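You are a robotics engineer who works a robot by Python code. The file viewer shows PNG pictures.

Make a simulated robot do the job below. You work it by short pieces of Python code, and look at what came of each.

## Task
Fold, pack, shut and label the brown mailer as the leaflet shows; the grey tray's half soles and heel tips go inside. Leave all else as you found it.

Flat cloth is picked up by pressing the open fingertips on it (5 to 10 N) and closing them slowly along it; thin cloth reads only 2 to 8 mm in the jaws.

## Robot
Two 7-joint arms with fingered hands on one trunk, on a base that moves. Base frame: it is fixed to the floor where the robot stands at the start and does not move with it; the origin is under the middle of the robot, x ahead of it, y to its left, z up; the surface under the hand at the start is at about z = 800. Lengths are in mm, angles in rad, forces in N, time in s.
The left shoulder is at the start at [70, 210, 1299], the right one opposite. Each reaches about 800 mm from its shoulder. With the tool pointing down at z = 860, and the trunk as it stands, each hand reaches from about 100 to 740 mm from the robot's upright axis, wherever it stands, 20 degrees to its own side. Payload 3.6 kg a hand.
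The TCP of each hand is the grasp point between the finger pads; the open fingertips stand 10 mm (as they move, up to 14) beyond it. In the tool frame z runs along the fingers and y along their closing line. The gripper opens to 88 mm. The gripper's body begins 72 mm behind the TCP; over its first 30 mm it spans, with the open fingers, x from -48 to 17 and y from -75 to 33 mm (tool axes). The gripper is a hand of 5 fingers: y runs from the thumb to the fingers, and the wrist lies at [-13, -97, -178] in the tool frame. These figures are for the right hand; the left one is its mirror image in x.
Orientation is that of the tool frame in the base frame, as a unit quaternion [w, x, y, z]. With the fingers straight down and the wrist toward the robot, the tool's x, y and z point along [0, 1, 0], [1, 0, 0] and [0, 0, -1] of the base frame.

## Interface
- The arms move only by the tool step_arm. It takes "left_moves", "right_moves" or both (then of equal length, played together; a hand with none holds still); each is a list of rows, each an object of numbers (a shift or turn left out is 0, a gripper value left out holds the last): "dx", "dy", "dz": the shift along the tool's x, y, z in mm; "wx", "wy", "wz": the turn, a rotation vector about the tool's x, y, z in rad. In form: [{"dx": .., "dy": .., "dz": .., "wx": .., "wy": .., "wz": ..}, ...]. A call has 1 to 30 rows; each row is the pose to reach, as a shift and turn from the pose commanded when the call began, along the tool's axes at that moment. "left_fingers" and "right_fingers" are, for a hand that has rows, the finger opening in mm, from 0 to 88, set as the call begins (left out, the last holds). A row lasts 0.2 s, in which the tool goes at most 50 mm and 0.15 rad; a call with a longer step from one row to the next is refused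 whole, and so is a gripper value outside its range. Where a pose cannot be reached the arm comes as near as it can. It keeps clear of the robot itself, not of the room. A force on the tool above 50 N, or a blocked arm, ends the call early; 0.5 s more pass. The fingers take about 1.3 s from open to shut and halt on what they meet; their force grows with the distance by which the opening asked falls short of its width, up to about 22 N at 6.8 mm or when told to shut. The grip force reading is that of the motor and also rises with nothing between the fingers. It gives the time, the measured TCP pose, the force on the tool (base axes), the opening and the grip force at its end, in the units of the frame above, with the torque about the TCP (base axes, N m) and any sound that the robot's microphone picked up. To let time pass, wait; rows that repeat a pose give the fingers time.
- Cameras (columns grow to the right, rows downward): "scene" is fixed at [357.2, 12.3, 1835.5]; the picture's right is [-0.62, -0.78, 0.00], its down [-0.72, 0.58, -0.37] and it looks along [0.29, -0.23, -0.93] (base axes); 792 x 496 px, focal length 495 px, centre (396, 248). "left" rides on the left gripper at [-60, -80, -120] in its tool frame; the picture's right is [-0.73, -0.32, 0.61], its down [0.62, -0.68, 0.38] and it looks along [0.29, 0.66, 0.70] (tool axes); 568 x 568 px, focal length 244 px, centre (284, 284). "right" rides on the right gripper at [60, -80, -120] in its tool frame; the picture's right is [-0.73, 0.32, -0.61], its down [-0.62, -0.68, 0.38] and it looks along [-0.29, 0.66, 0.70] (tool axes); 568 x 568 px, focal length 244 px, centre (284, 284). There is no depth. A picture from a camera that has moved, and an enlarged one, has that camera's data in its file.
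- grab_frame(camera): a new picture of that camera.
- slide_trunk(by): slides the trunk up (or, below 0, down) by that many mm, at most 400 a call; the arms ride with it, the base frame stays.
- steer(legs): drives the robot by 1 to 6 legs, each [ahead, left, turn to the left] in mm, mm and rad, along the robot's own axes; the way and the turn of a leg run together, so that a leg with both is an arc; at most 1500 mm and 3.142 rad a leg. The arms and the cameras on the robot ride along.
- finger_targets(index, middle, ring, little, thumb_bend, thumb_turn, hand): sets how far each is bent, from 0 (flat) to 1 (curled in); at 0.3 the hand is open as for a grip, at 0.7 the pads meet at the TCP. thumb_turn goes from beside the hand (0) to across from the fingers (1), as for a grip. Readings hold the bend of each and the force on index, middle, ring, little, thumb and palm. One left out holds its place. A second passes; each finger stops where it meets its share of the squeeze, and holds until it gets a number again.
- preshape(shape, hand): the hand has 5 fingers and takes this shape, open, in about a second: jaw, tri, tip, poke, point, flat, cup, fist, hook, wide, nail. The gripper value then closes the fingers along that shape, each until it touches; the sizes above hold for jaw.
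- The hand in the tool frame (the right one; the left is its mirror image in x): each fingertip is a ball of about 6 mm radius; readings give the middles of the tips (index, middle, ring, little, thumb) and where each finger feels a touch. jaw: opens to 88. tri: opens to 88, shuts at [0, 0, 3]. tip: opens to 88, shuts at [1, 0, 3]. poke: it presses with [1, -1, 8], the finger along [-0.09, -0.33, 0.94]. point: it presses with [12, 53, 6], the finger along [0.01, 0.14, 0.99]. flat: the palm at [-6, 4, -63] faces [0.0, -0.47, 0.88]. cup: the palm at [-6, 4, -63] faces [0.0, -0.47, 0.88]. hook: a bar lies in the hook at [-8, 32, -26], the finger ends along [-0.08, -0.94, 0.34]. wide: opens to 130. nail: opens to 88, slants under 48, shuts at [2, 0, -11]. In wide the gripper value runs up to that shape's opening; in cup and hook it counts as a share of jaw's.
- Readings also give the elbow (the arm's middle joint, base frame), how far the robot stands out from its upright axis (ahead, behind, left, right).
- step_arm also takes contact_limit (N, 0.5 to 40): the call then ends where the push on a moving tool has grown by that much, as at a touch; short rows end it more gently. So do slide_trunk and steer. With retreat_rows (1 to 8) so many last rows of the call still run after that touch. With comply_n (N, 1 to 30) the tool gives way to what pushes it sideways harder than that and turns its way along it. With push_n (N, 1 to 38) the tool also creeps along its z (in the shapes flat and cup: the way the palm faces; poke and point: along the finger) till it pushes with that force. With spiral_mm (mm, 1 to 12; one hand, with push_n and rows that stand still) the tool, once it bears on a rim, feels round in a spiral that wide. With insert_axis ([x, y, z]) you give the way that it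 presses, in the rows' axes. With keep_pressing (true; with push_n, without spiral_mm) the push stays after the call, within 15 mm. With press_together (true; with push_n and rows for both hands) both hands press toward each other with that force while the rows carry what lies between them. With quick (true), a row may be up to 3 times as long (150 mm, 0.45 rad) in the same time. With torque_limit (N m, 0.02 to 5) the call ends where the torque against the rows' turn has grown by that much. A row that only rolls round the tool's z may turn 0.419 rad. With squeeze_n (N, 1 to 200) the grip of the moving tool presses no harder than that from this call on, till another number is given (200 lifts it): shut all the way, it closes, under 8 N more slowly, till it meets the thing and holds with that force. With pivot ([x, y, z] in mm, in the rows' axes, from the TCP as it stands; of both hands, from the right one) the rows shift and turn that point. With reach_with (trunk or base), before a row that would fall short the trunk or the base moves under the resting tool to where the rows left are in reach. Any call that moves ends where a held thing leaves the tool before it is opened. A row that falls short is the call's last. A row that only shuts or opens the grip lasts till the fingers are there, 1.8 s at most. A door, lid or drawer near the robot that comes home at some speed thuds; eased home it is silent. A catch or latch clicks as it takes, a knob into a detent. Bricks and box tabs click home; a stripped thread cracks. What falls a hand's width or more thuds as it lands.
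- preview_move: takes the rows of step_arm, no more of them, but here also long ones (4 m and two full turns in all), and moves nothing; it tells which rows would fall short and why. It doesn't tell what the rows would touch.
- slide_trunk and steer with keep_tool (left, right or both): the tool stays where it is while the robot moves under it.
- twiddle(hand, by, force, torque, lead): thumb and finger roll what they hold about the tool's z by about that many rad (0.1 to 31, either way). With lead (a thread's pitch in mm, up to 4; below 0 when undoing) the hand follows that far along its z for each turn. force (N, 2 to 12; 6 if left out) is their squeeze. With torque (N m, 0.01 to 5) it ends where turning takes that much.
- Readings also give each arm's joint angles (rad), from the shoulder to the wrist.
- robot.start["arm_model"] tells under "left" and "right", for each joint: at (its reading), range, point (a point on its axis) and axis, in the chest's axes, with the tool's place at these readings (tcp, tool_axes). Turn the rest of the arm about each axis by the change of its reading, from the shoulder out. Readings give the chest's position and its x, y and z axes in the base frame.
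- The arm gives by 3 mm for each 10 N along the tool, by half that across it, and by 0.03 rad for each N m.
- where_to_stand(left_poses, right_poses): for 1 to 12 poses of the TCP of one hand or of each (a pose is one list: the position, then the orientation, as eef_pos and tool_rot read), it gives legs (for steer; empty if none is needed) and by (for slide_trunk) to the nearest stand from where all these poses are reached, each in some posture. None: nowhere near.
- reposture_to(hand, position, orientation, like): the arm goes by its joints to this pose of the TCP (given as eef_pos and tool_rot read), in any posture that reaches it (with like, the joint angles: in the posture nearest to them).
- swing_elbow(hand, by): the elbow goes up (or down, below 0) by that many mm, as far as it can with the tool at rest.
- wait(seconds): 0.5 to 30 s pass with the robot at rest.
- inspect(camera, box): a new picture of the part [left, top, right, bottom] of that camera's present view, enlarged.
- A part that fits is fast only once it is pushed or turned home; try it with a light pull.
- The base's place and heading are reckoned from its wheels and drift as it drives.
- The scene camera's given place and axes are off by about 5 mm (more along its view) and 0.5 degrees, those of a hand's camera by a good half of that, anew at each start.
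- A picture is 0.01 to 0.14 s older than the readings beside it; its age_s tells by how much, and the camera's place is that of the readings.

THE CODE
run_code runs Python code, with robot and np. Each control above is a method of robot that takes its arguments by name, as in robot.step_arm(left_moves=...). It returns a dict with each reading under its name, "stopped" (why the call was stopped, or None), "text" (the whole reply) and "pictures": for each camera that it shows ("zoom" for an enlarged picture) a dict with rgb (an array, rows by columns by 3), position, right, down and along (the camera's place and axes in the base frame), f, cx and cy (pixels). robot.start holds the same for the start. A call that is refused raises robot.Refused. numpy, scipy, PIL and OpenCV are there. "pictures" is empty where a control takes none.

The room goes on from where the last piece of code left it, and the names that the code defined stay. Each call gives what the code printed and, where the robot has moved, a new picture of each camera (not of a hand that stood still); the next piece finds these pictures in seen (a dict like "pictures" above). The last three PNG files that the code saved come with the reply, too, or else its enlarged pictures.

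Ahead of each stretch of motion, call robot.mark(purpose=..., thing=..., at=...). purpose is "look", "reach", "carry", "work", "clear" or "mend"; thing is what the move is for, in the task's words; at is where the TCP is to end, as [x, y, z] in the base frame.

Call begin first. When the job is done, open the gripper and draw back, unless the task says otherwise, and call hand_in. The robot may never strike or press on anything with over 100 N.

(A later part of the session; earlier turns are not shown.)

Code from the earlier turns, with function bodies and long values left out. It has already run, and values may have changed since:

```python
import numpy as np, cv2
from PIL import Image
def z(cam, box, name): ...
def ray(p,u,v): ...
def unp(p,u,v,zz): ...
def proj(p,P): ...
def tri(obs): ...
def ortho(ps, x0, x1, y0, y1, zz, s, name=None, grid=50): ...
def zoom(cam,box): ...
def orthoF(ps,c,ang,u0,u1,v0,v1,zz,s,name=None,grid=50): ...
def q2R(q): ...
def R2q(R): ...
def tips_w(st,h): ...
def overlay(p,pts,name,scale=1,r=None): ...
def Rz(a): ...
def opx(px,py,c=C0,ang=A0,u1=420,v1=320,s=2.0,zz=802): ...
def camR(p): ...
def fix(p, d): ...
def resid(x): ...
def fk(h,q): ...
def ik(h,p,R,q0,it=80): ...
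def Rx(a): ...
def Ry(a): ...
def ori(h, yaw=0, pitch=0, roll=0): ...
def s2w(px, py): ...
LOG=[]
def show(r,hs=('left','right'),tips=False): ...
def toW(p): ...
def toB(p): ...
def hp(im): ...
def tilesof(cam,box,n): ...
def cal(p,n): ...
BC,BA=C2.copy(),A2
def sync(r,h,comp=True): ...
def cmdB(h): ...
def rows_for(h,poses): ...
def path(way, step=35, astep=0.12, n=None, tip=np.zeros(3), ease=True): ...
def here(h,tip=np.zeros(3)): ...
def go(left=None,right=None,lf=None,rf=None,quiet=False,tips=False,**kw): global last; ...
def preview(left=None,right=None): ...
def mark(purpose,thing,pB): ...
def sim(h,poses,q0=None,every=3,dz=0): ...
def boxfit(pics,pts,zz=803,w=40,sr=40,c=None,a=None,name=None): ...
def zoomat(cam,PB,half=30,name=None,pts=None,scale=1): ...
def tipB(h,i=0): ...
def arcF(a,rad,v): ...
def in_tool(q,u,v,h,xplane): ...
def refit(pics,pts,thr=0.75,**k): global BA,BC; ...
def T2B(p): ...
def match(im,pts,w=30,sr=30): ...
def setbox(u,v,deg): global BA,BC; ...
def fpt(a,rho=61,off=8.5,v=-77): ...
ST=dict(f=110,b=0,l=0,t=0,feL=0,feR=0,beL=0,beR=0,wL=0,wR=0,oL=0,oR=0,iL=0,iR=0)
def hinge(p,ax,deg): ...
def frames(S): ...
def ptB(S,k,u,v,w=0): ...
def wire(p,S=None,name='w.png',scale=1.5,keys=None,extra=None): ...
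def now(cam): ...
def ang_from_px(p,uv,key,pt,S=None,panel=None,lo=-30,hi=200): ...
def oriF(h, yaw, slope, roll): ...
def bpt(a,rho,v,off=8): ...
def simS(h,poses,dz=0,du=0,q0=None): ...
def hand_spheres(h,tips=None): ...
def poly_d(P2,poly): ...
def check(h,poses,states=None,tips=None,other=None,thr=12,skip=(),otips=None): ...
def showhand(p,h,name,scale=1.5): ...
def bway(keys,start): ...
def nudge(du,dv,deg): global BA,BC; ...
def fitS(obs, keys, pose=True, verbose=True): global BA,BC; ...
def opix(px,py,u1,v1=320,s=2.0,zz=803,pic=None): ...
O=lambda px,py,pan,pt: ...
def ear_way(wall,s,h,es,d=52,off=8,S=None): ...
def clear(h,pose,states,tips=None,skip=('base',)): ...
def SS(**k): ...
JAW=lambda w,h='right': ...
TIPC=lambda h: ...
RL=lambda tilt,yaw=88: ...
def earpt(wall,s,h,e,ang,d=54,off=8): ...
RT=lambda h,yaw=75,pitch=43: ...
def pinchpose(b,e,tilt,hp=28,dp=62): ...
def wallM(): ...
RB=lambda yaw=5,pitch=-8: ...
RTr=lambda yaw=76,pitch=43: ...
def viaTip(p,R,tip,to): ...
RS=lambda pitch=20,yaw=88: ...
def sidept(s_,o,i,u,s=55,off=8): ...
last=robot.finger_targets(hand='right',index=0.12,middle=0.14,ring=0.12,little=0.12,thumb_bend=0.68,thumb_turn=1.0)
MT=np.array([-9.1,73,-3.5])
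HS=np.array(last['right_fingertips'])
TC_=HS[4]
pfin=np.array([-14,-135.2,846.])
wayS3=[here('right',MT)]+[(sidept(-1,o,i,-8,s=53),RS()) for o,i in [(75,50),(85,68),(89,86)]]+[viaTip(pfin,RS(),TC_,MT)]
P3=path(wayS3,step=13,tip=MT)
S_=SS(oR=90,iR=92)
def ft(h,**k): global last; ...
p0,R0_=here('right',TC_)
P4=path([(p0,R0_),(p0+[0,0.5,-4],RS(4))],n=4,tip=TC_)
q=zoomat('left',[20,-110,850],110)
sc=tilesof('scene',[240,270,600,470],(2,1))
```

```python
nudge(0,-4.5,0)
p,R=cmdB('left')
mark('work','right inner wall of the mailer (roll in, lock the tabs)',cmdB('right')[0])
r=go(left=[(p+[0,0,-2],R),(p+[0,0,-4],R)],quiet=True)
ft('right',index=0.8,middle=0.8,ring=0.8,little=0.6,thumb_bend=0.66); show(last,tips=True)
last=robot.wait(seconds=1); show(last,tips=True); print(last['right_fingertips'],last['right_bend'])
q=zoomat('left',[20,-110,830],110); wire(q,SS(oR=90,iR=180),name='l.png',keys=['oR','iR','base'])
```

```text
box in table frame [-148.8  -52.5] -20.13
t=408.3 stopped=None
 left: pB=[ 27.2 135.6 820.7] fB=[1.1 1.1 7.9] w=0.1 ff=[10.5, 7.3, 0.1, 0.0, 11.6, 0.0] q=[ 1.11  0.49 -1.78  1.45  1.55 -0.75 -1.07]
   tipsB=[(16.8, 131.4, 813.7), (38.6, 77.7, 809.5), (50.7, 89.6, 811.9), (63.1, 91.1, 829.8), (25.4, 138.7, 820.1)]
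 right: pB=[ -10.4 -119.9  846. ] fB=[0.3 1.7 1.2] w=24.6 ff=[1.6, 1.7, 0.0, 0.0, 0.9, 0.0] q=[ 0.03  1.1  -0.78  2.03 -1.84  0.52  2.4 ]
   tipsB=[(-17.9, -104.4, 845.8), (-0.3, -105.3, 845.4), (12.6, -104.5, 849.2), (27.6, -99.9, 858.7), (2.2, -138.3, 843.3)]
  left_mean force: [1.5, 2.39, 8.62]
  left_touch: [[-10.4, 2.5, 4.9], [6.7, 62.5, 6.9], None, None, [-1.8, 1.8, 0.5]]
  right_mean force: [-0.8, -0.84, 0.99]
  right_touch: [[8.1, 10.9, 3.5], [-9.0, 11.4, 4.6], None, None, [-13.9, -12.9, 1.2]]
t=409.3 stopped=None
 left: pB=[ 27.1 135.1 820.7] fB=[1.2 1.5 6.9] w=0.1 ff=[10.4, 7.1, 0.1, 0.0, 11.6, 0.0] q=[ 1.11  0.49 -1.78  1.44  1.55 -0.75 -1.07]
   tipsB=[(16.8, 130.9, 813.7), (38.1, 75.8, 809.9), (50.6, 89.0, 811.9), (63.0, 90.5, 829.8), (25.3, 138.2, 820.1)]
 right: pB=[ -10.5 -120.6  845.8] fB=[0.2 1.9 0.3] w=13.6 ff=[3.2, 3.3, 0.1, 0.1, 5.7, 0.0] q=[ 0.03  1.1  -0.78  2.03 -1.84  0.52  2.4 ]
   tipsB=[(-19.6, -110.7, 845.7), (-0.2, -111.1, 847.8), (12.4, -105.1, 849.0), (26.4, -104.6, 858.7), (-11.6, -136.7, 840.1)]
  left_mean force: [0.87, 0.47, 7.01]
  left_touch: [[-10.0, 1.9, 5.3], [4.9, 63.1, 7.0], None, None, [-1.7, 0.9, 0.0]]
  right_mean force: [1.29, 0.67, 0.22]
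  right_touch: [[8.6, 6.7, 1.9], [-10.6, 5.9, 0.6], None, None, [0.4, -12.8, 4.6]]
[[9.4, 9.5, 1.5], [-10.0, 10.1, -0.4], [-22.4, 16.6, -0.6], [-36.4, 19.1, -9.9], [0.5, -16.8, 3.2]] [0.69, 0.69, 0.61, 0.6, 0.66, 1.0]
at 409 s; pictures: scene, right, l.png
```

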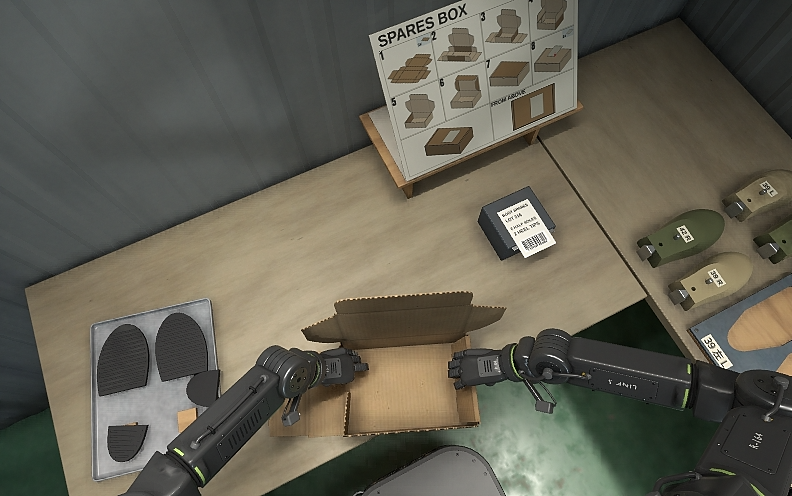

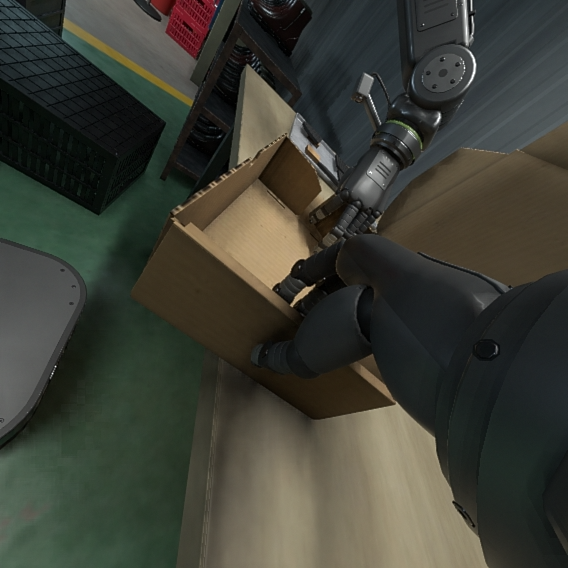

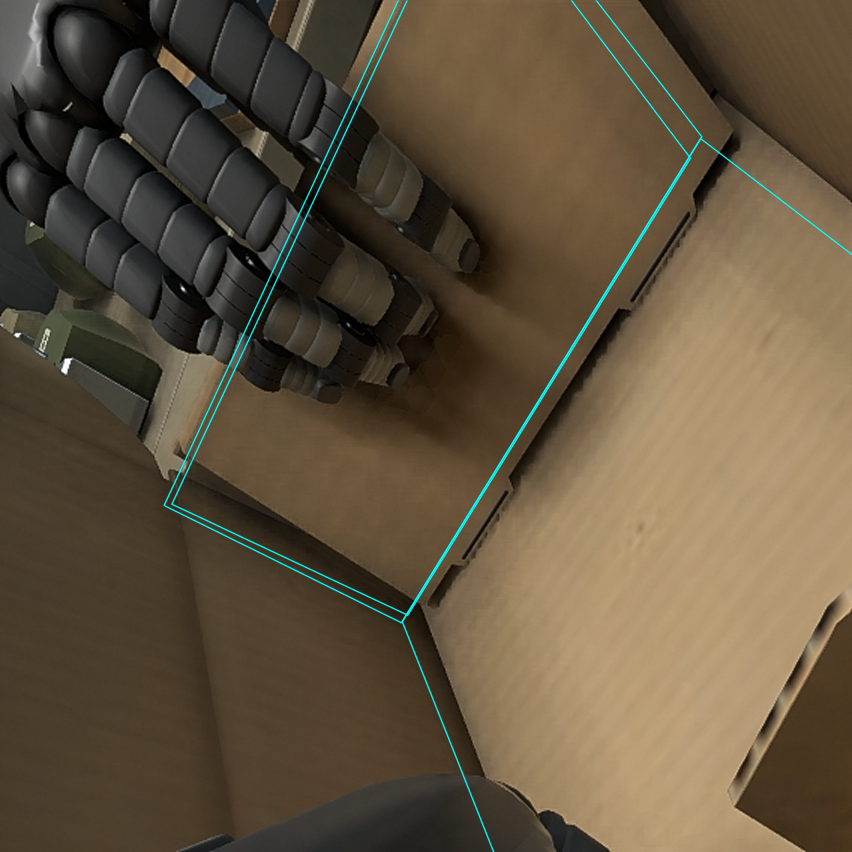

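```python
r=go(right=[cmdB('right')]*3,rf=0,squeeze_n=200,tips=True); print([l for l in r['text'].split('\n') if 'sound' in l.lower() or 'click' in l.lower() or 'heard' in l.lower()])
q=zoomat('left',[20,-110,830],110); wire(q,SS(oR=90,iR=180),name='l.png',keys=['base'])
qS=zoomat('scene',[0,-110,840],50); wire(qS,SS(oR=90,iR=180),name='s.png',scale=1.4,keys=['base'])
```

```text
t=410.2 stopped=None
 left: pB=[ 27.7 135.9 820.3] fB=[0.  2.2 7.1] w=0.1 ff=[10.5, 7.4, 0.0, 0.0, 11.8, 0.1] q=[ 1.11  0.49 -1.78  1.44  1.55 -0.75 -1.07]
   tipsB=[(17.3, 131.7, 813.3), (39.3, 78.4, 809.0), (51.1, 89.8, 811.5), (63.5, 91.3, 829.4), (25.9, 139.0, 819.7)]
 right: pB=[ -12.9 -123.   846.1] fB=[-1.1 -3.9 -0.5] w=12.2 ff=[9.4, 5.3, 2.9, 0.0, 21.0, 0.0] q=[ 0.03  1.1  -0.78  2.03 -1.84  0.52  2.4 ]
   tipsB=[(-17.5, -111.2, 846.4), (-3.2, -111.4, 846.1), (11.1, -111.5, 847.2), (22.6, -114.7, 858.1), (-13.3, -136.4, 841.1)]
  left_mean force: [1.09, 0.86, 6.88]
  left_touch: [[-9.4, 2.5, 5.1], [5.5, 63.0, 6.9], None, None, [-2.0, 0.8, -0.2]]
  right_mean force: [-2.48, -2.13, 0.31]
  right_touch: [[4.7, 8.0, 3.0], [-9.1, 7.9, 1.8], [-22.1, 7.8, 0.8], None, [0.0, -11.3, 3.9]]
  right joints allow a turn about the tool's z of: [1.047, -4.014]
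[]
at 410 s; pictures: scene, l.png, s.png
```

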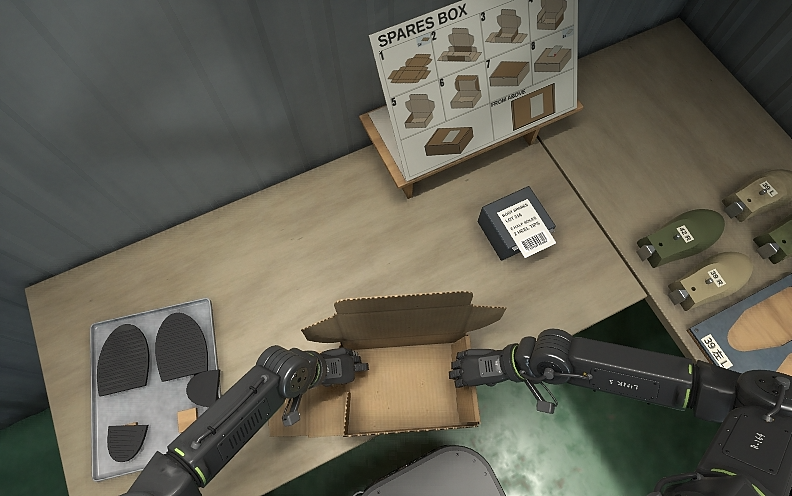

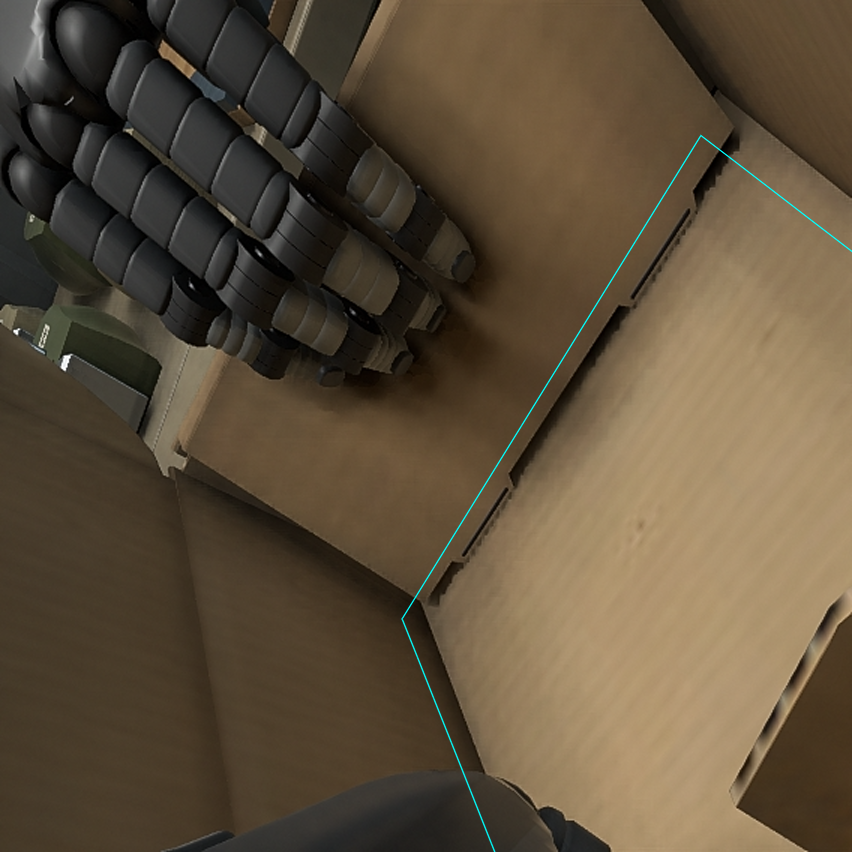

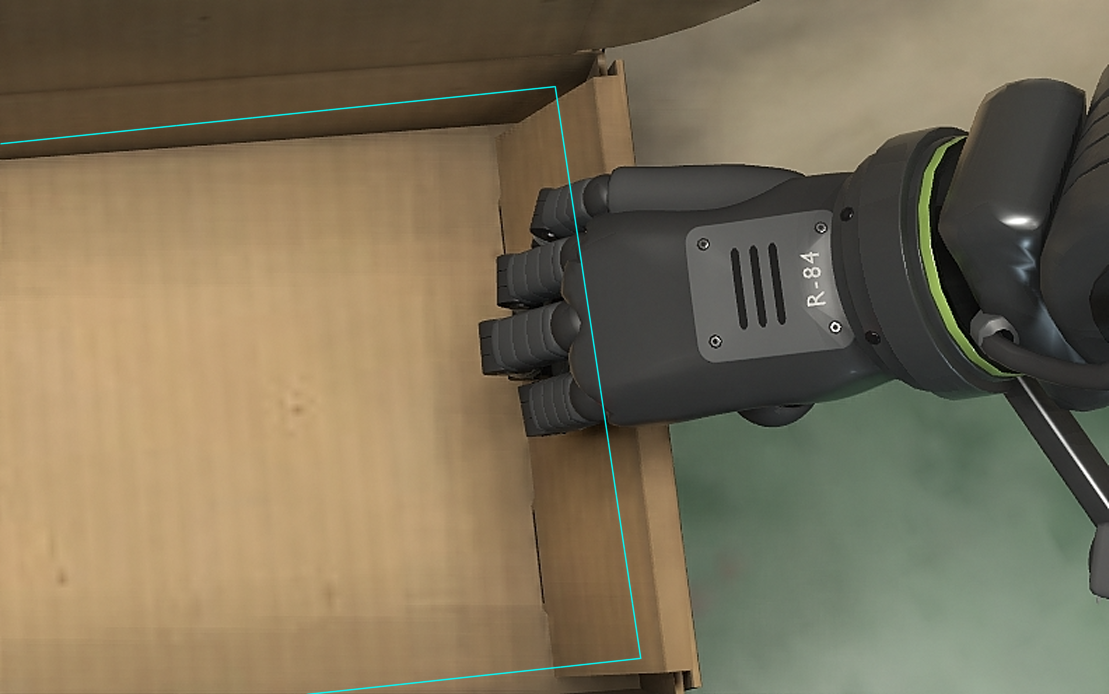

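```python
sc=tilesof('scene',[240,270,600,470],(2,1))
orthoF(sc,BC,BA,-150,150,-340,300,803,2.0,'o.png')
q=zoomat('left',[35,-110,803],45); Image.fromarray(q['rgb']).resize((852,852)).save('l.png')
```

```text
at 410 s; pictures: o.png, l.png
```

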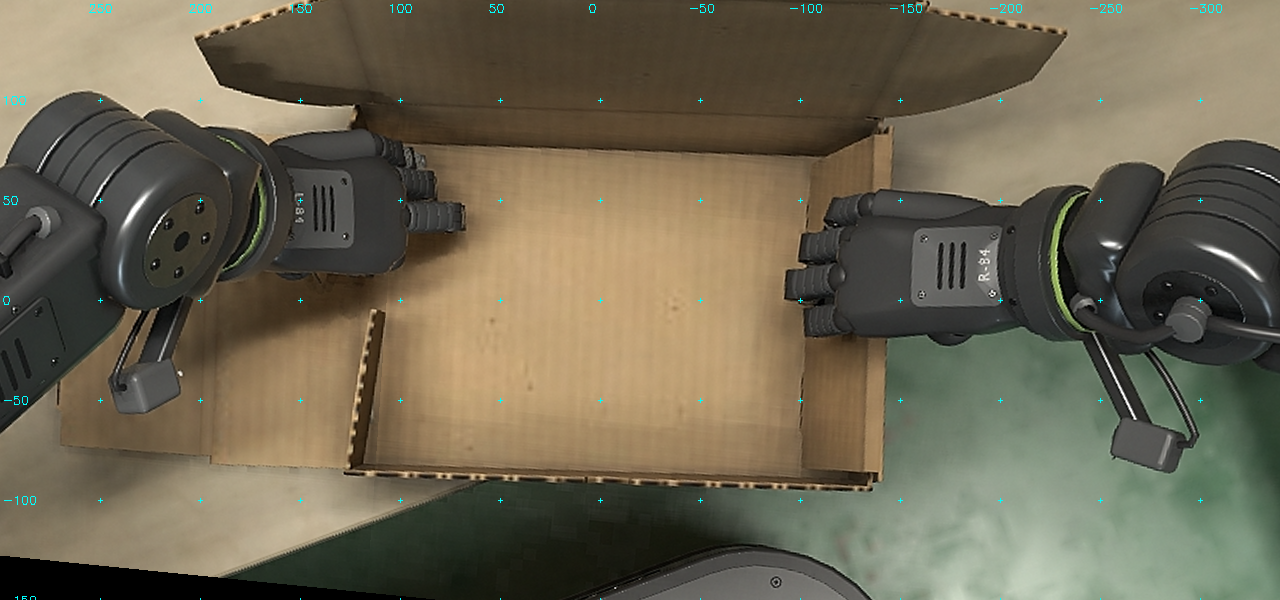

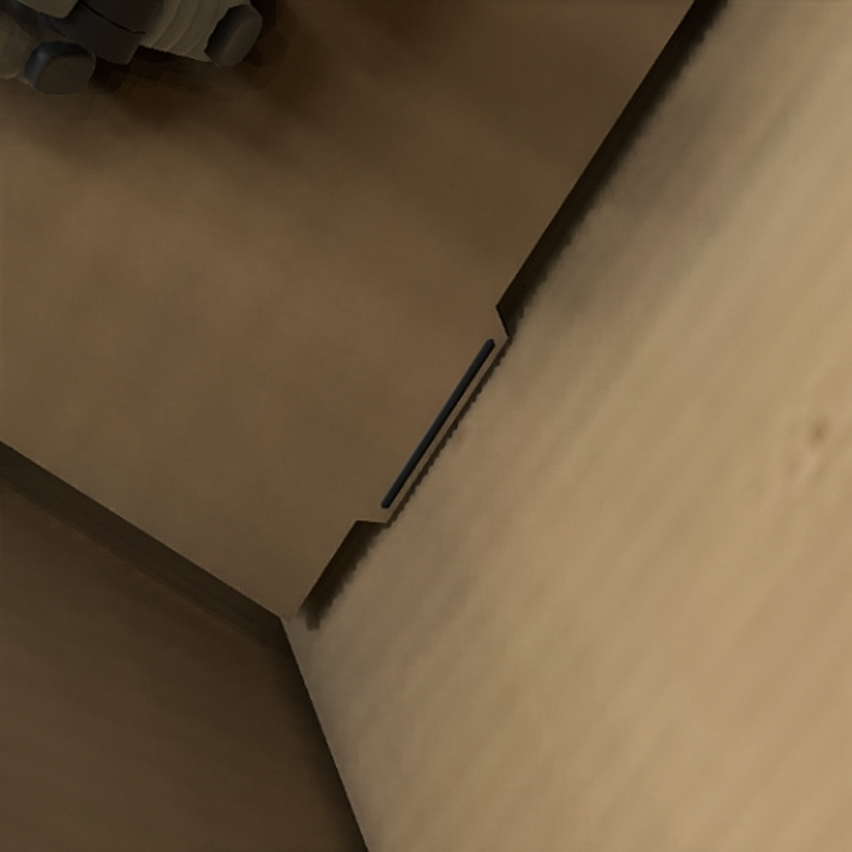

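```python
nudge(-4.5,-5,-1.8); show(last,tips=True)
sync(last,'right'); p0,R0_=cmdB('right')
RK=ori('right',90,-6,0)
P5=path([(p0,R0_),(np.array([-6,-115.5,826.]),RK)],n=6)
check('right',P5,skip=('iR','sR','oR','feR','beR'),thr=20); preview(right=P5)
p,R=cmdB('left')
```

```text
box in table frame [-154.7  -55.6] -21.93
t=410.2 stopped=None
 left: pB=[ 27.7 141.8 820.3] fB=[-0.   2.2  7.1] w=0.1 ff=[10.5, 7.4, 0.0, 0.0, 11.8, 0.1] q=[ 1.11  0.49 -1.78  1.44  1.55 -0.75 -1.07]
   tipsB=[(17.5, 137.3, 813.3), (41.1, 84.7, 809.0), (52.6, 96.5, 811.5), (65.0, 98.4, 829.4), (25.8, 144.9, 819.7)]
 right: pB=[  -4.7 -118.2  846.1] fB=[-1.  -3.9 -0.5] w=12.2 ff=[9.4, 5.3, 2.9, 0.0, 21.0, 0.0] q=[ 0.03  1.1  -0.78  2.03 -1.84  0.52  2.4 ]
   tipsB=[(-9.7, -106.6, 846.4), (4.6, -106.3, 846.1), (18.9, -106.0, 847.2), (30.6, -108.8, 858.1), (-4.7, -131.6, 841.1)]
  left_mean force: [1.09, 0.86, 6.88]
  left_touch: [[-9.4, 2.5, 5.1], [5.5, 63.0, 6.9], None, None, [-2.0, 0.8, -0.2]]
  right_mean force: [-2.48, -2.13, 0.31]
  right_touch: [[4.7, 8.0, 3.0], [-9.1, 7.9, 1.8], [-22.1, 7.8, 0.8], None, [0.0, -11.3, 3.9]]
  right joints allow a turn about the tool's z of: [1.047, -4.014]
right 6 rows: {'table': (16.7, 5, 'middle tip'), 'base': (13.7, 5, 'middle tip')}
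every row is in reach
right fingertips at the last pose, as now bent (base frame): [[374.0, -143.0, 823.0], [386.0, -150.0, 823.0], [397.0, -158.0, 824.0], [408.0, -165.0, 835.0], [364.0, -166.0, 824.0]]
at 410 s; pictures: scene
```

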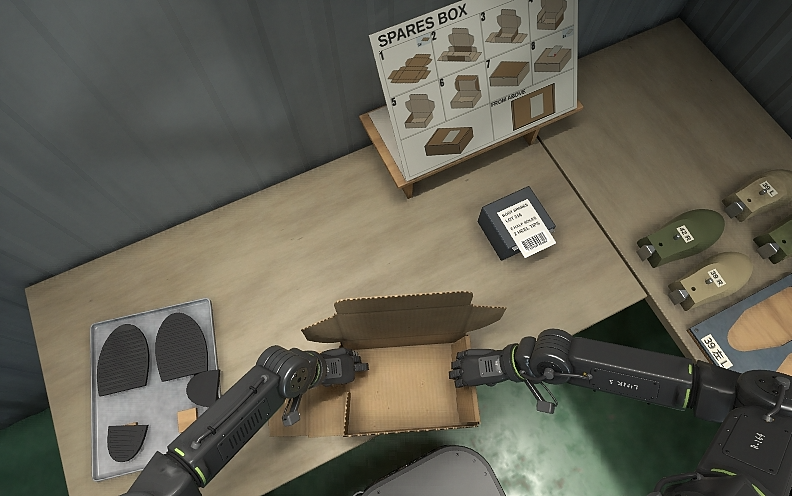

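```python
def sounds(r): return [l for l in r['text'].split('\n') if not any(l.startswith(k) for k in ('left','right','t:','trunk','robot','stands','chest'))]
mark('work','right inner wall of the mailer (press out against the ears)',P5[-1][0])
r=go(left=[(p+[0,0,-1.5],R),(p+[0,0,-3],R)],right=P5,rf=21,tips=True); print(sounds(r))
p1,R1=cmdB('right')
P6=[(p1+[0,-k,0],R1) for k in (1,3,5,6,6)]
r=go(right=P6,rf=0,tips=True); print(sounds(r))
q=zoomat('left',[20,-110,830],110); wire(q,SS(oR=90,iR=180),name='l.png',keys=['base'])
```

```text
t=411.9 stopped=None
 left: pB=[ 28.  142.  819.1] fB=[ 0.   2.3 14.3] w=0.1 ff=[10.8, 11.5, 0.0, 0.0, 12.1, 0.0] q=[ 1.1   0.49 -1.77  1.44  1.56 -0.75 -1.09]
   tipsB=[(17.8, 137.4, 812.1), (41.5, 84.9, 808.2), (53.0, 96.7, 810.6), (65.3, 98.7, 828.4), (26.1, 145.0, 818.5)]
 right: pB=[  -4.5 -115.4  827.8] fB=[ 0.6 -3.4  7.3] w=22.8 ff=[1.9, 1.5, 2.7, 0.1, 7.6, 0.0] q=[ 0.12  0.96 -0.81  2.04 -2.21  0.86  2.71]
   tipsB=[(-8.9, -99.3, 823.5), (4.7, -99.0, 823.1), (18.2, -100.2, 826.4), (31.6, -98.7, 835.7), (-4.4, -133.9, 826.3)]
  left_touch: [[-10.1, 2.1, 5.9], [6.1, 63.0, 7.7], None, None, [-2.1, 0.9, -0.1]]
  right_touch: [[4.5, 11.8, 3.4], [-8.4, 12.7, 5.2], [-23.7, 11.6, 2.3], None, [-0.2, -14.3, 2.4]]
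  left joints allow a turn about the tool's z of: [1.92, -2.443]
  right joints allow a turn about the tool's z of: [0.524, -3.84]
[]
t=413.4 stopped=None
 left: pB=[ 28.  141.9 819.1] fB=[-0.6  3.5 13.8] w=0.1 ff=[10.7, 11.9, 0.0, 0.0, 12.2, 0.1] q=[ 1.1   0.49 -1.77  1.44  1.56 -0.75 -1.09]
   tipsB=[(17.7, 137.3, 812.1), (41.5, 84.7, 808.2), (53.0, 96.6, 810.6), (65.3, 98.6, 828.4), (26.1, 144.9, 818.5)]
 right: pB=[  -4.5 -119.   827. ] fB=[-0.4 -3.2  5. ] w=19.2 ff=[7.5, 3.5, 3.5, 0.0, 17.7, 0.0] q=[ 0.1   0.98 -0.81  2.04 -2.2   0.84  2.7 ]
   tipsB=[(-9.5, -106.7, 823.1), (4.8, -105.6, 823.2), (18.3, -106.6, 827.6), (32.1, -103.7, 835.0), (-4.0, -131.3, 827.4)]
  left_touch: [[-9.4, 1.6, 5.4], [5.6, 63.0, 6.6], None, None, [-1.6, 1.4, 0.8]]
  right_touch: [[5.3, 10.2, 3.1], [-8.9, 10.8, 2.4], [-23.7, 9.3, -0.5], None, [0.9, -7.9, 0.7]]
  right joints allow a turn about the tool's z of: [0.524, -3.665]
[]
at 414 s; pictures: scene, right, l.png
```

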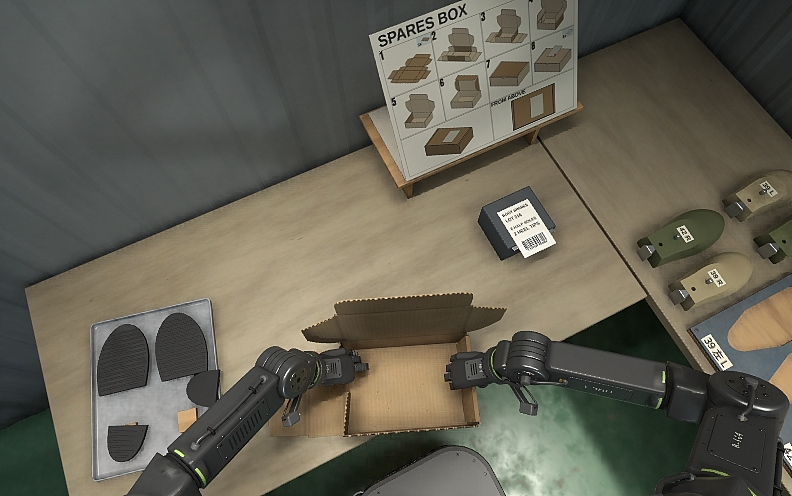

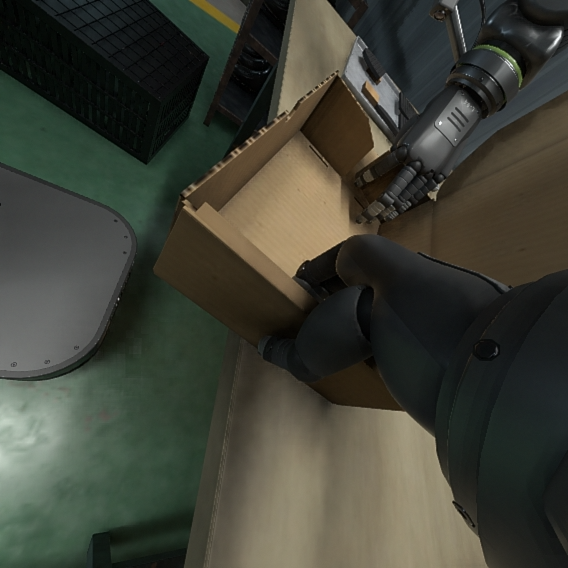

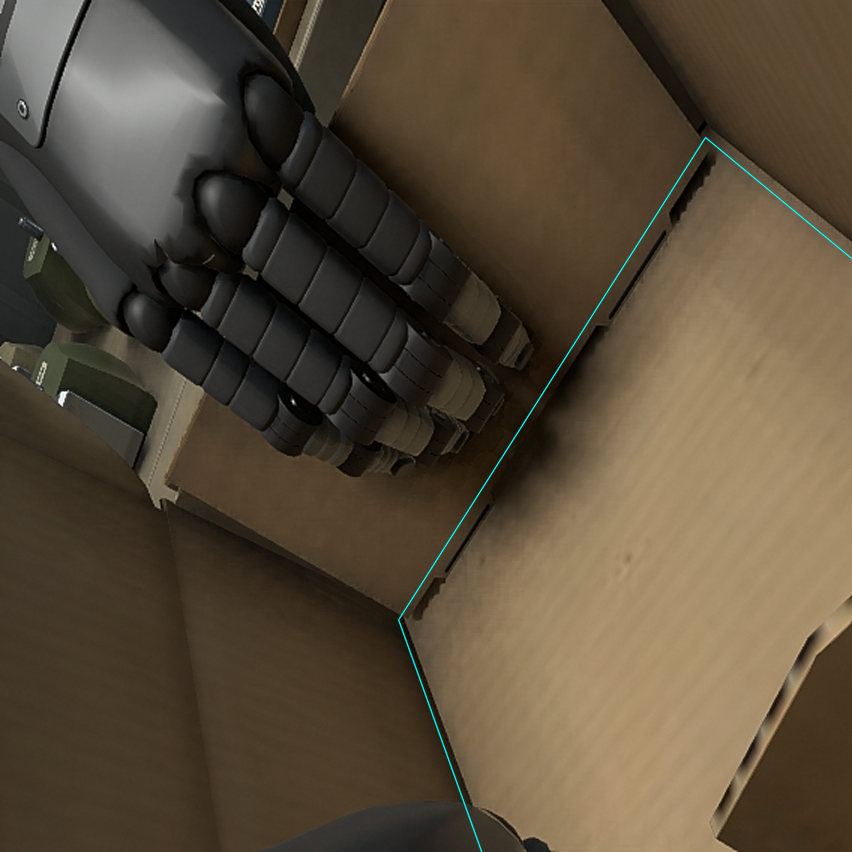

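```python
p1,R1=cmdB('right'); print(p1)
RK2=ori('right',90,-9,0)
P7=path([(p1,R1),(np.array([-6,-118.5,816.5]),RK2)],n=3,ease=False)
r=go(right=P7,rf=20,tips=True); print(sounds(r))
P8=[(np.array([-6,-119.,817.]),RK2)]*2+path([(np.array([-6,-119.,817.]),RK2),(np.array([-6,-122,821.]),ori('right',90,-2,0))],n=4,ease=False)
P8+=[P8[-1]]*2
r=go(right=P8,rf=0,tips=True); print(sounds(r), r['right_finger_force'])
q=zoomat('left',[20,-110,830],110); wire(q,SS(oR=90,iR=180),name='l.png',keys=['base'])
```

```text
[  -6.  -121.5  826. ]
t=415.1 stopped=None
 left: pB=[ 28.  141.8 819.1] fB=[-1.3  2.6 13.9] w=0.1 ff=[10.8, 12.0, 0.0, 0.0, 12.1, 0.1] q=[ 1.1   0.49 -1.77  1.44  1.56 -0.75 -1.09]
   tipsB=[(17.8, 137.2, 812.1), (41.5, 84.6, 808.2), (53.0, 96.5, 810.6), (65.3, 98.5, 828.4), (26.1, 144.8, 818.5)]
 right: pB=[  -4.4 -116.5  817.5] fB=[ 0.1 -6.1  3.2] w=22.1 ff=[0.0, 0.0, 0.3, 0.1, 8.1, 0.0] q=[ 0.13  0.93 -0.83  2.01 -2.24  0.91  2.72]
   tipsB=[(-9.3, -101.4, 811.9), (4.0, -101.5, 813.1), (18.2, -104.3, 816.4), (32.3, -100.8, 824.6), (-4.1, -131.8, 817.9)]
  left_touch: [[-10.1, 2.2, 4.9], [6.8, 62.8, 7.2], None, None, [-1.5, 1.4, 0.2]]
  right_touch: [None, None, [-22.1, 8.2, 2.2], None, [6.9, -18.4, -52.8]]
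  right joints allow a turn about the tool's z of: [0.524, -3.665]
[]
t=416.9 stopped=None
 left: pB=[ 28.5 141.9 819.5] fB=[ 0.4  4.6 15.6] w=0.1 ff=[11.2, 14.0, 0.0, 0.1, 12.9, 0.0] q=[ 1.1   0.49 -1.77  1.44  1.56 -0.74 -1.09]
   tipsB=[(18.3, 137.3, 812.5), (42.2, 87.4, 808.8), (53.5, 96.6, 811.1), (65.8, 98.6, 829.0), (26.6, 144.9, 818.8)]
 right: pB=[  -5.2 -120.7  819. ] fB=[-2.4 -4.3 -3.8] w=10.8 ff=[7.1, 3.5, 1.6, 0.1, 16.9, 0.0] q=[ 0.07  0.99 -0.8   2.01 -2.13  0.74  2.62]
   tipsB=[(-9.6, -111.8, 816.2), (4.8, -110.2, 816.4), (17.2, -110.1, 819.3), (29.8, -110.3, 829.1), (-5.0, -127.6, 818.8)]
  left_mean force: [1.8, 3.22, 15.42]
  left_touch: [[-10.6, 2.9, 5.3], [5.7, 59.5, 7.7], None, None, [-2.6, 0.8, -0.4]]
  right_mean force: [-3.31, -2.35, -3.19]
  right_touch: [[3.5, 5.9, 2.1], [-8.6, 6.2, 2.3], [-22.8, 5.4, -1.1], None, [-0.3, -3.0, 1.4]]
  right joints allow a turn about the tool's z of: [0.698, -3.84]
[] 22.0
at 417 s; pictures: scene, right, l.png
```

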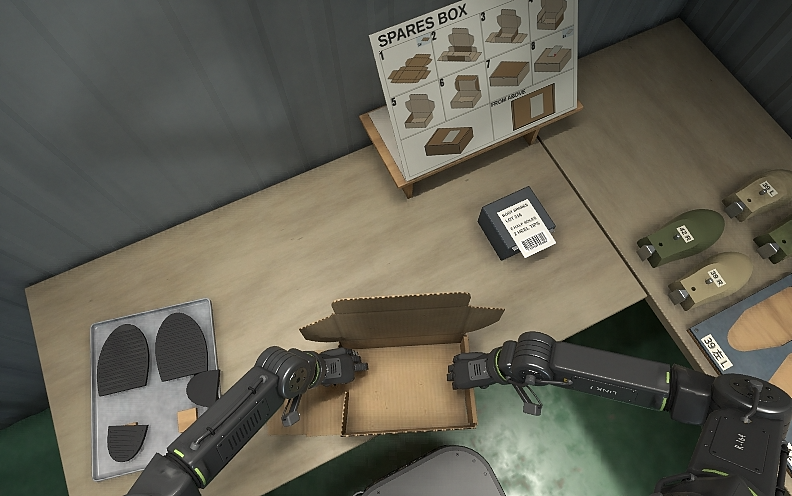

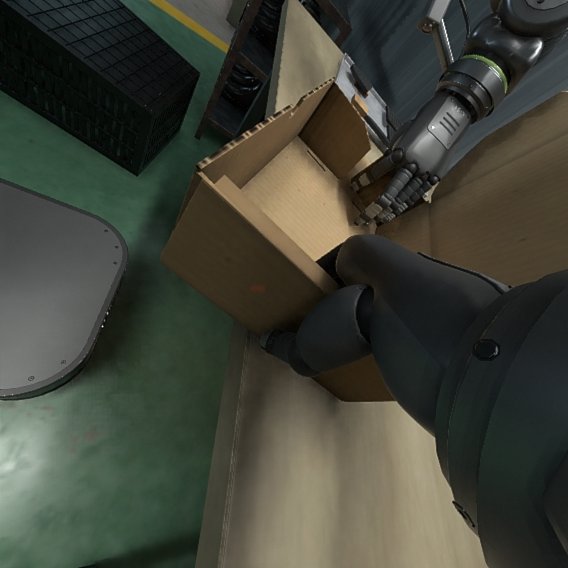

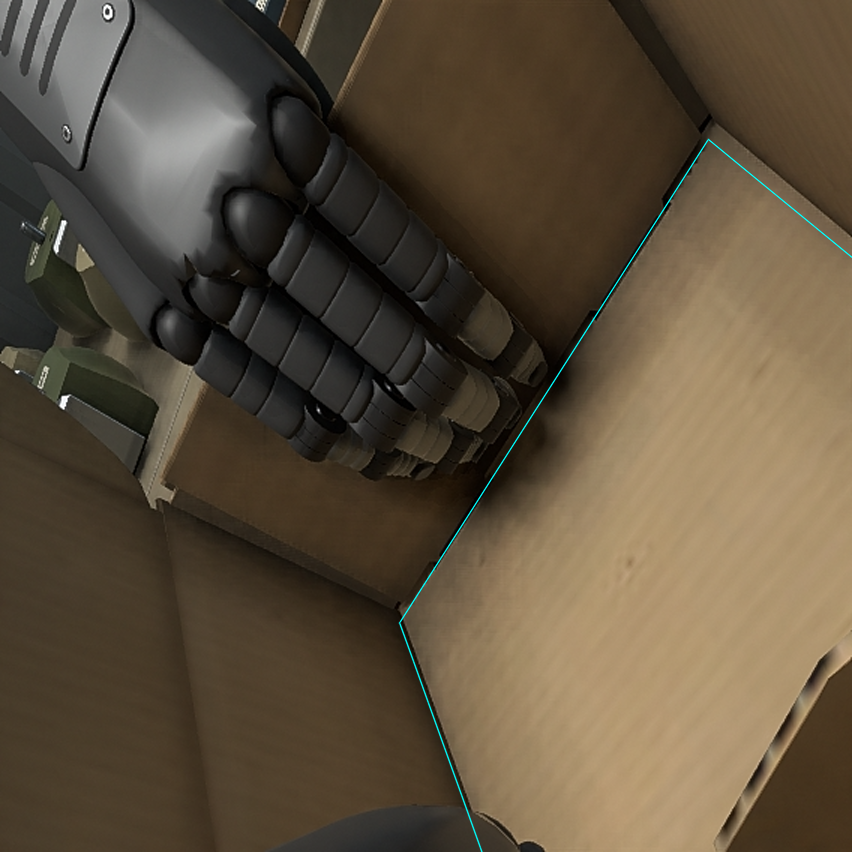

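```python
q0=zoomat('left',[35,-117,805],45)
p1,R1=cmdB('right')
P9=path([(p1,R1),(np.array([-6,-121.5,812.]),ori('right',90,-8,0))],n=5,ease=False); P9+=[P9[-1]]*2
mark('work','right inner wall of the mailer (press its top down)',P9[-1][0])
r=go(right=P9,tips=True); print(sounds(r), r['right_finger_force'])
q1=zoomat('left',[35,-117,805],45)
Image.fromarray(np.hstack([q0['rgb'],q1['rgb']])).save('l.png')
```

```text
t=418.5 stopped=None
 left: pB=[ 28.2 141.8 819.2] fB=[ 1.4  2.9 14.4] w=0.1 ff=[11.1, 12.5, 0.0, 0.1, 12.6, 0.1] q=[ 1.1   0.49 -1.77  1.44  1.56 -0.74 -1.09]
   tipsB=[(18.1, 137.2, 812.2), (43.2, 87.1, 808.5), (53.3, 96.5, 810.9), (65.5, 98.5, 828.9), (28.0, 145.1, 819.2)]
 right: pB=[  -6.  -120.5  815.8] fB=[-1.9 -5.3 11.5] w=10.9 ff=[8.6, 4.6, 1.6, 0.0, 20.4, 0.0] q=[ 0.11  0.94 -0.82  2.   -2.23  0.88  2.7 ]
   tipsB=[(-10.1, -111.9, 813.4), (3.1, -111.6, 813.2), (17.4, -111.4, 816.6), (29.0, -109.1, 824.7), (-5.9, -128.5, 816.5)]
  left_mean force: [3.2, 1.89, 14.58]
  left_touch: [[-10.1, 2.6, 4.9], [5.7, 59.7, 6.5], None, None, [-0.5, 1.3, 0.1]]
  right_mean force: [-4.82, -3.64, 11.45]
  right_touch: [[4.0, 5.2, 2.2], [-9.2, 5.0, 2.0], [-22.8, 4.9, -0.5], None, [-0.2, -4.4, 0.6]]
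  right joints allow a turn about the tool's z of: [0.524, -3.665]
[] 22.2
at 419 s; pictures: scene, right, l.png
```

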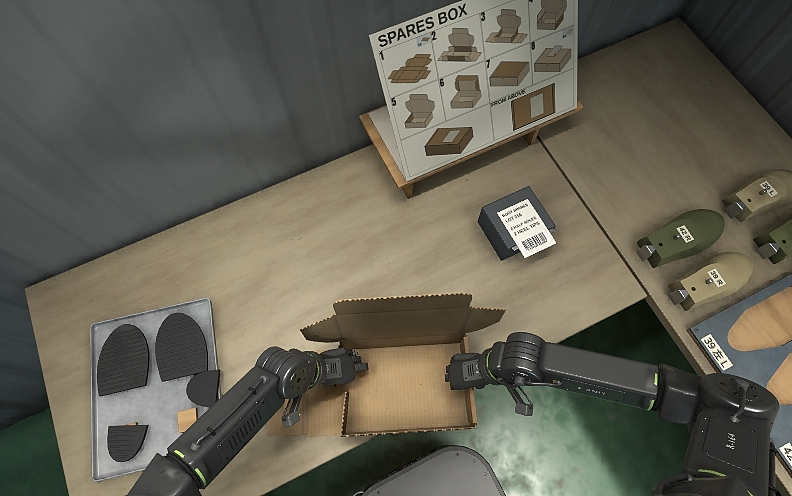

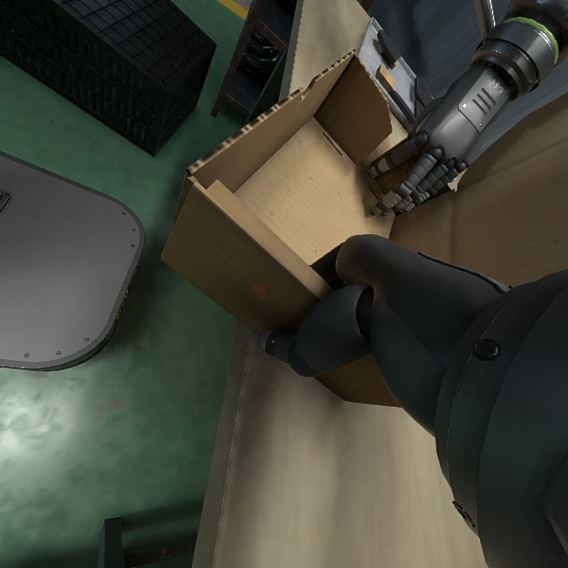

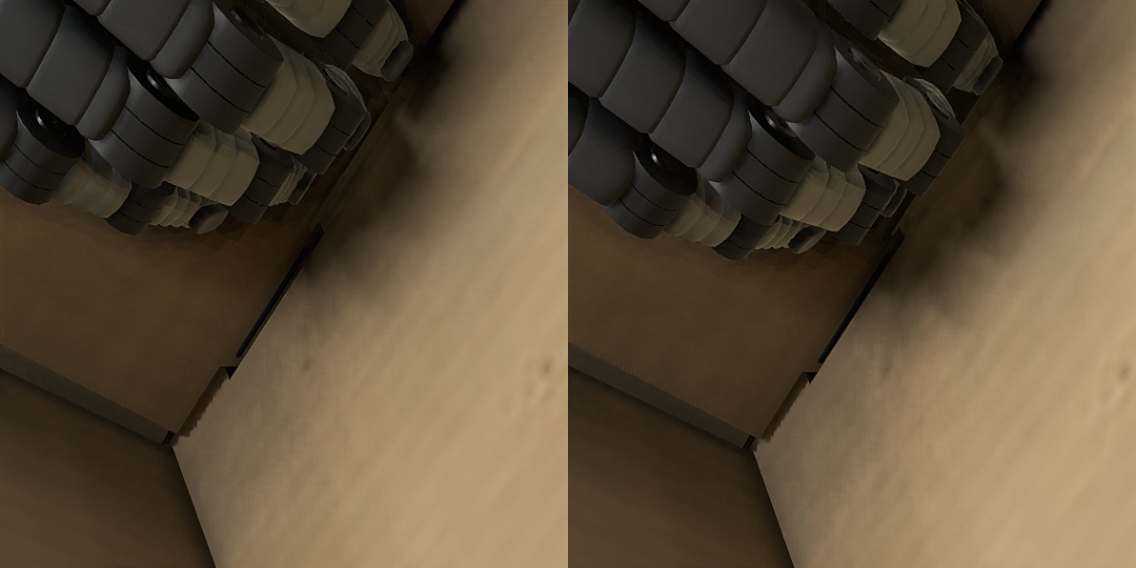

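```python
p1,R1=cmdB('right')
RP=ori('right',90,11,0)
P10=path([(p1,R1),(np.array([-6,-121.,818.]),ori('right',90,2,0)),(np.array([-6,-121.,816.5]),RP),(np.array([-6,-121.,807.]),RP)],step=3,astep=0.07,ease=False); P10+=[P10[-1]]*2
r=go(right=P10,rf=0,squeeze_n=8,tips=True); print(sounds(r), r['right_finger_force'])
q1=zoomat('left',[35,-117,805],45); q2=zoomat('left',[20,-110,830],110)
Image.fromarray(np.hstack([q2['rgb'],q1['rgb']])).save('l.png')
```

```text
t=420.6 stopped=None
 left: pB=[ 28.1 142.4 819.1] fB=[ 2.1  3.5 15. ] w=0.1 ff=[10.8, 12.1, 0.1, 0.0, 12.5, 0.0] q=[ 1.1   0.49 -1.77  1.43  1.56 -0.74 -1.09]
   tipsB=[(17.9, 137.8, 812.1), (42.1, 87.5, 810.1), (53.2, 97.1, 810.8), (65.4, 99.2, 828.8), (27.8, 145.8, 819.1)]
 right: pB=[  -4.1 -119.3  812.9] fB=[-1.3 -1.1 18.4] w=12.2 ff=[0.8, 0.1, 0.8, 11.8, 10.1, 0.2] q=[ 0.02  1.04 -0.82  1.9  -1.67  0.45  2.15]
   tipsB=[(-8.9, -110.2, 812.5), (5.0, -108.3, 812.6), (19.7, -110.3, 814.2), (31.5, -110.9, 825.0), (-3.9, -128.4, 809.3)]
  left_mean force: [3.37, 0.84, 14.01]
  left_touch: [[-9.8, 3.2, 4.5], [6.2, 61.0, 6.6], None, None, [-0.9, 0.3, 0.1]]
  right_mean force: [-2.44, 0.11, 18.39]
  right_touch: [[5.5, 4.5, 1.0], None, [-22.5, 3.9, -0.3], [-41.2, 14.4, -57.7], [-1.7, -6.0, 1.4]]
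  right joints allow a turn about the tool's z of: [1.047, -4.189]
  heard: click, click
['heard: click, click'] 7.7
at 421 s; pictures: scene, right, l.png
```

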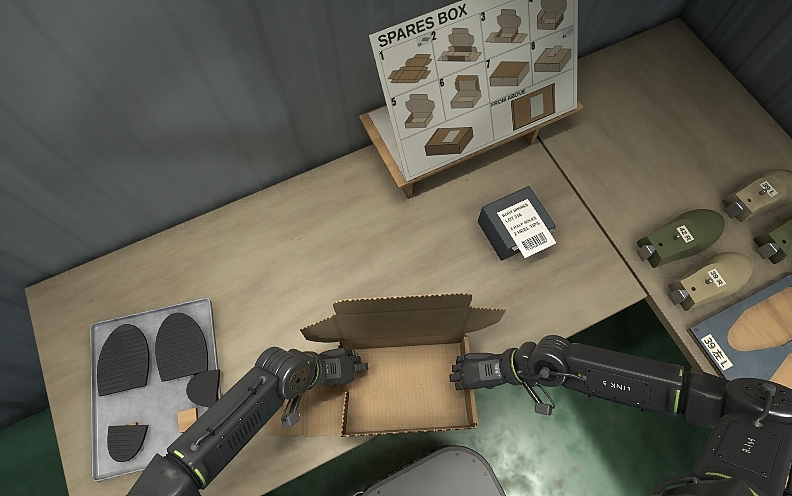

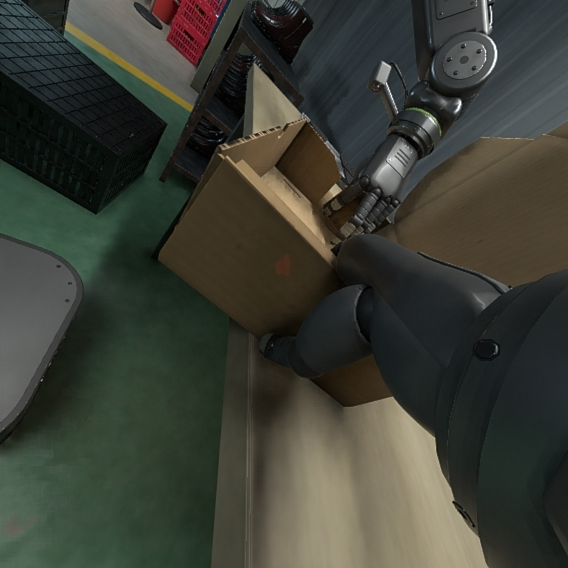

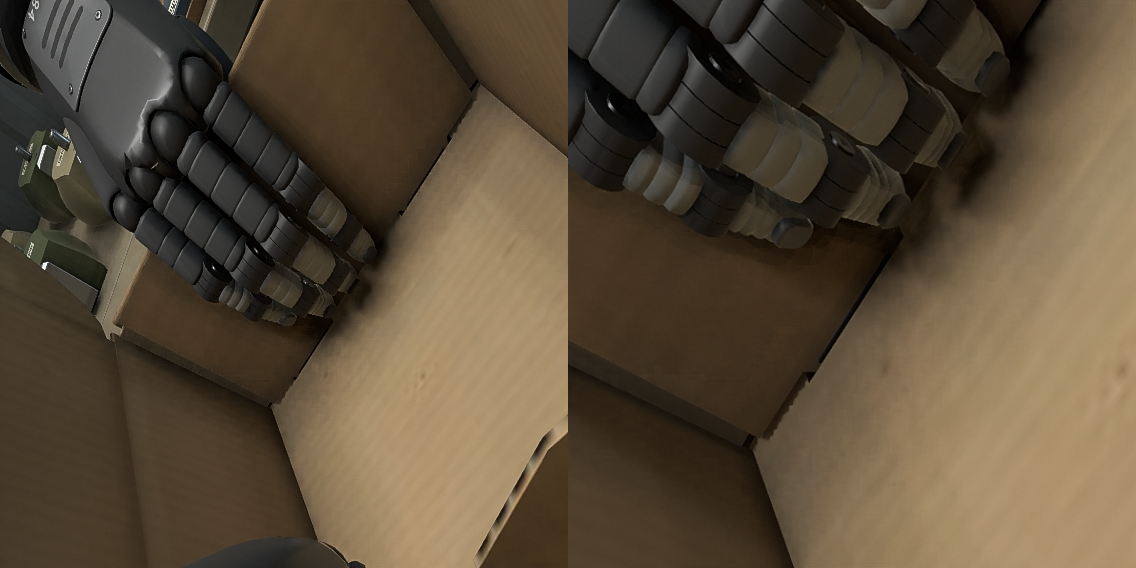

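```python
ST.update(oR=90,iR=180,feR=90,beR=90,beL=72)
sc=tilesof('scene',[240,270,600,470],(2,1))
orthoF(sc,BC,BA,-150,150,-340,300,803,2.0,'o.png')
qS=zoomat('scene',[90,0,980],75); wire(qS,name='s.png',scale=1.6,keys=['b','l','t','wL','wR'])
```

```text
at 421 s; pictures: o.png, s.png
```

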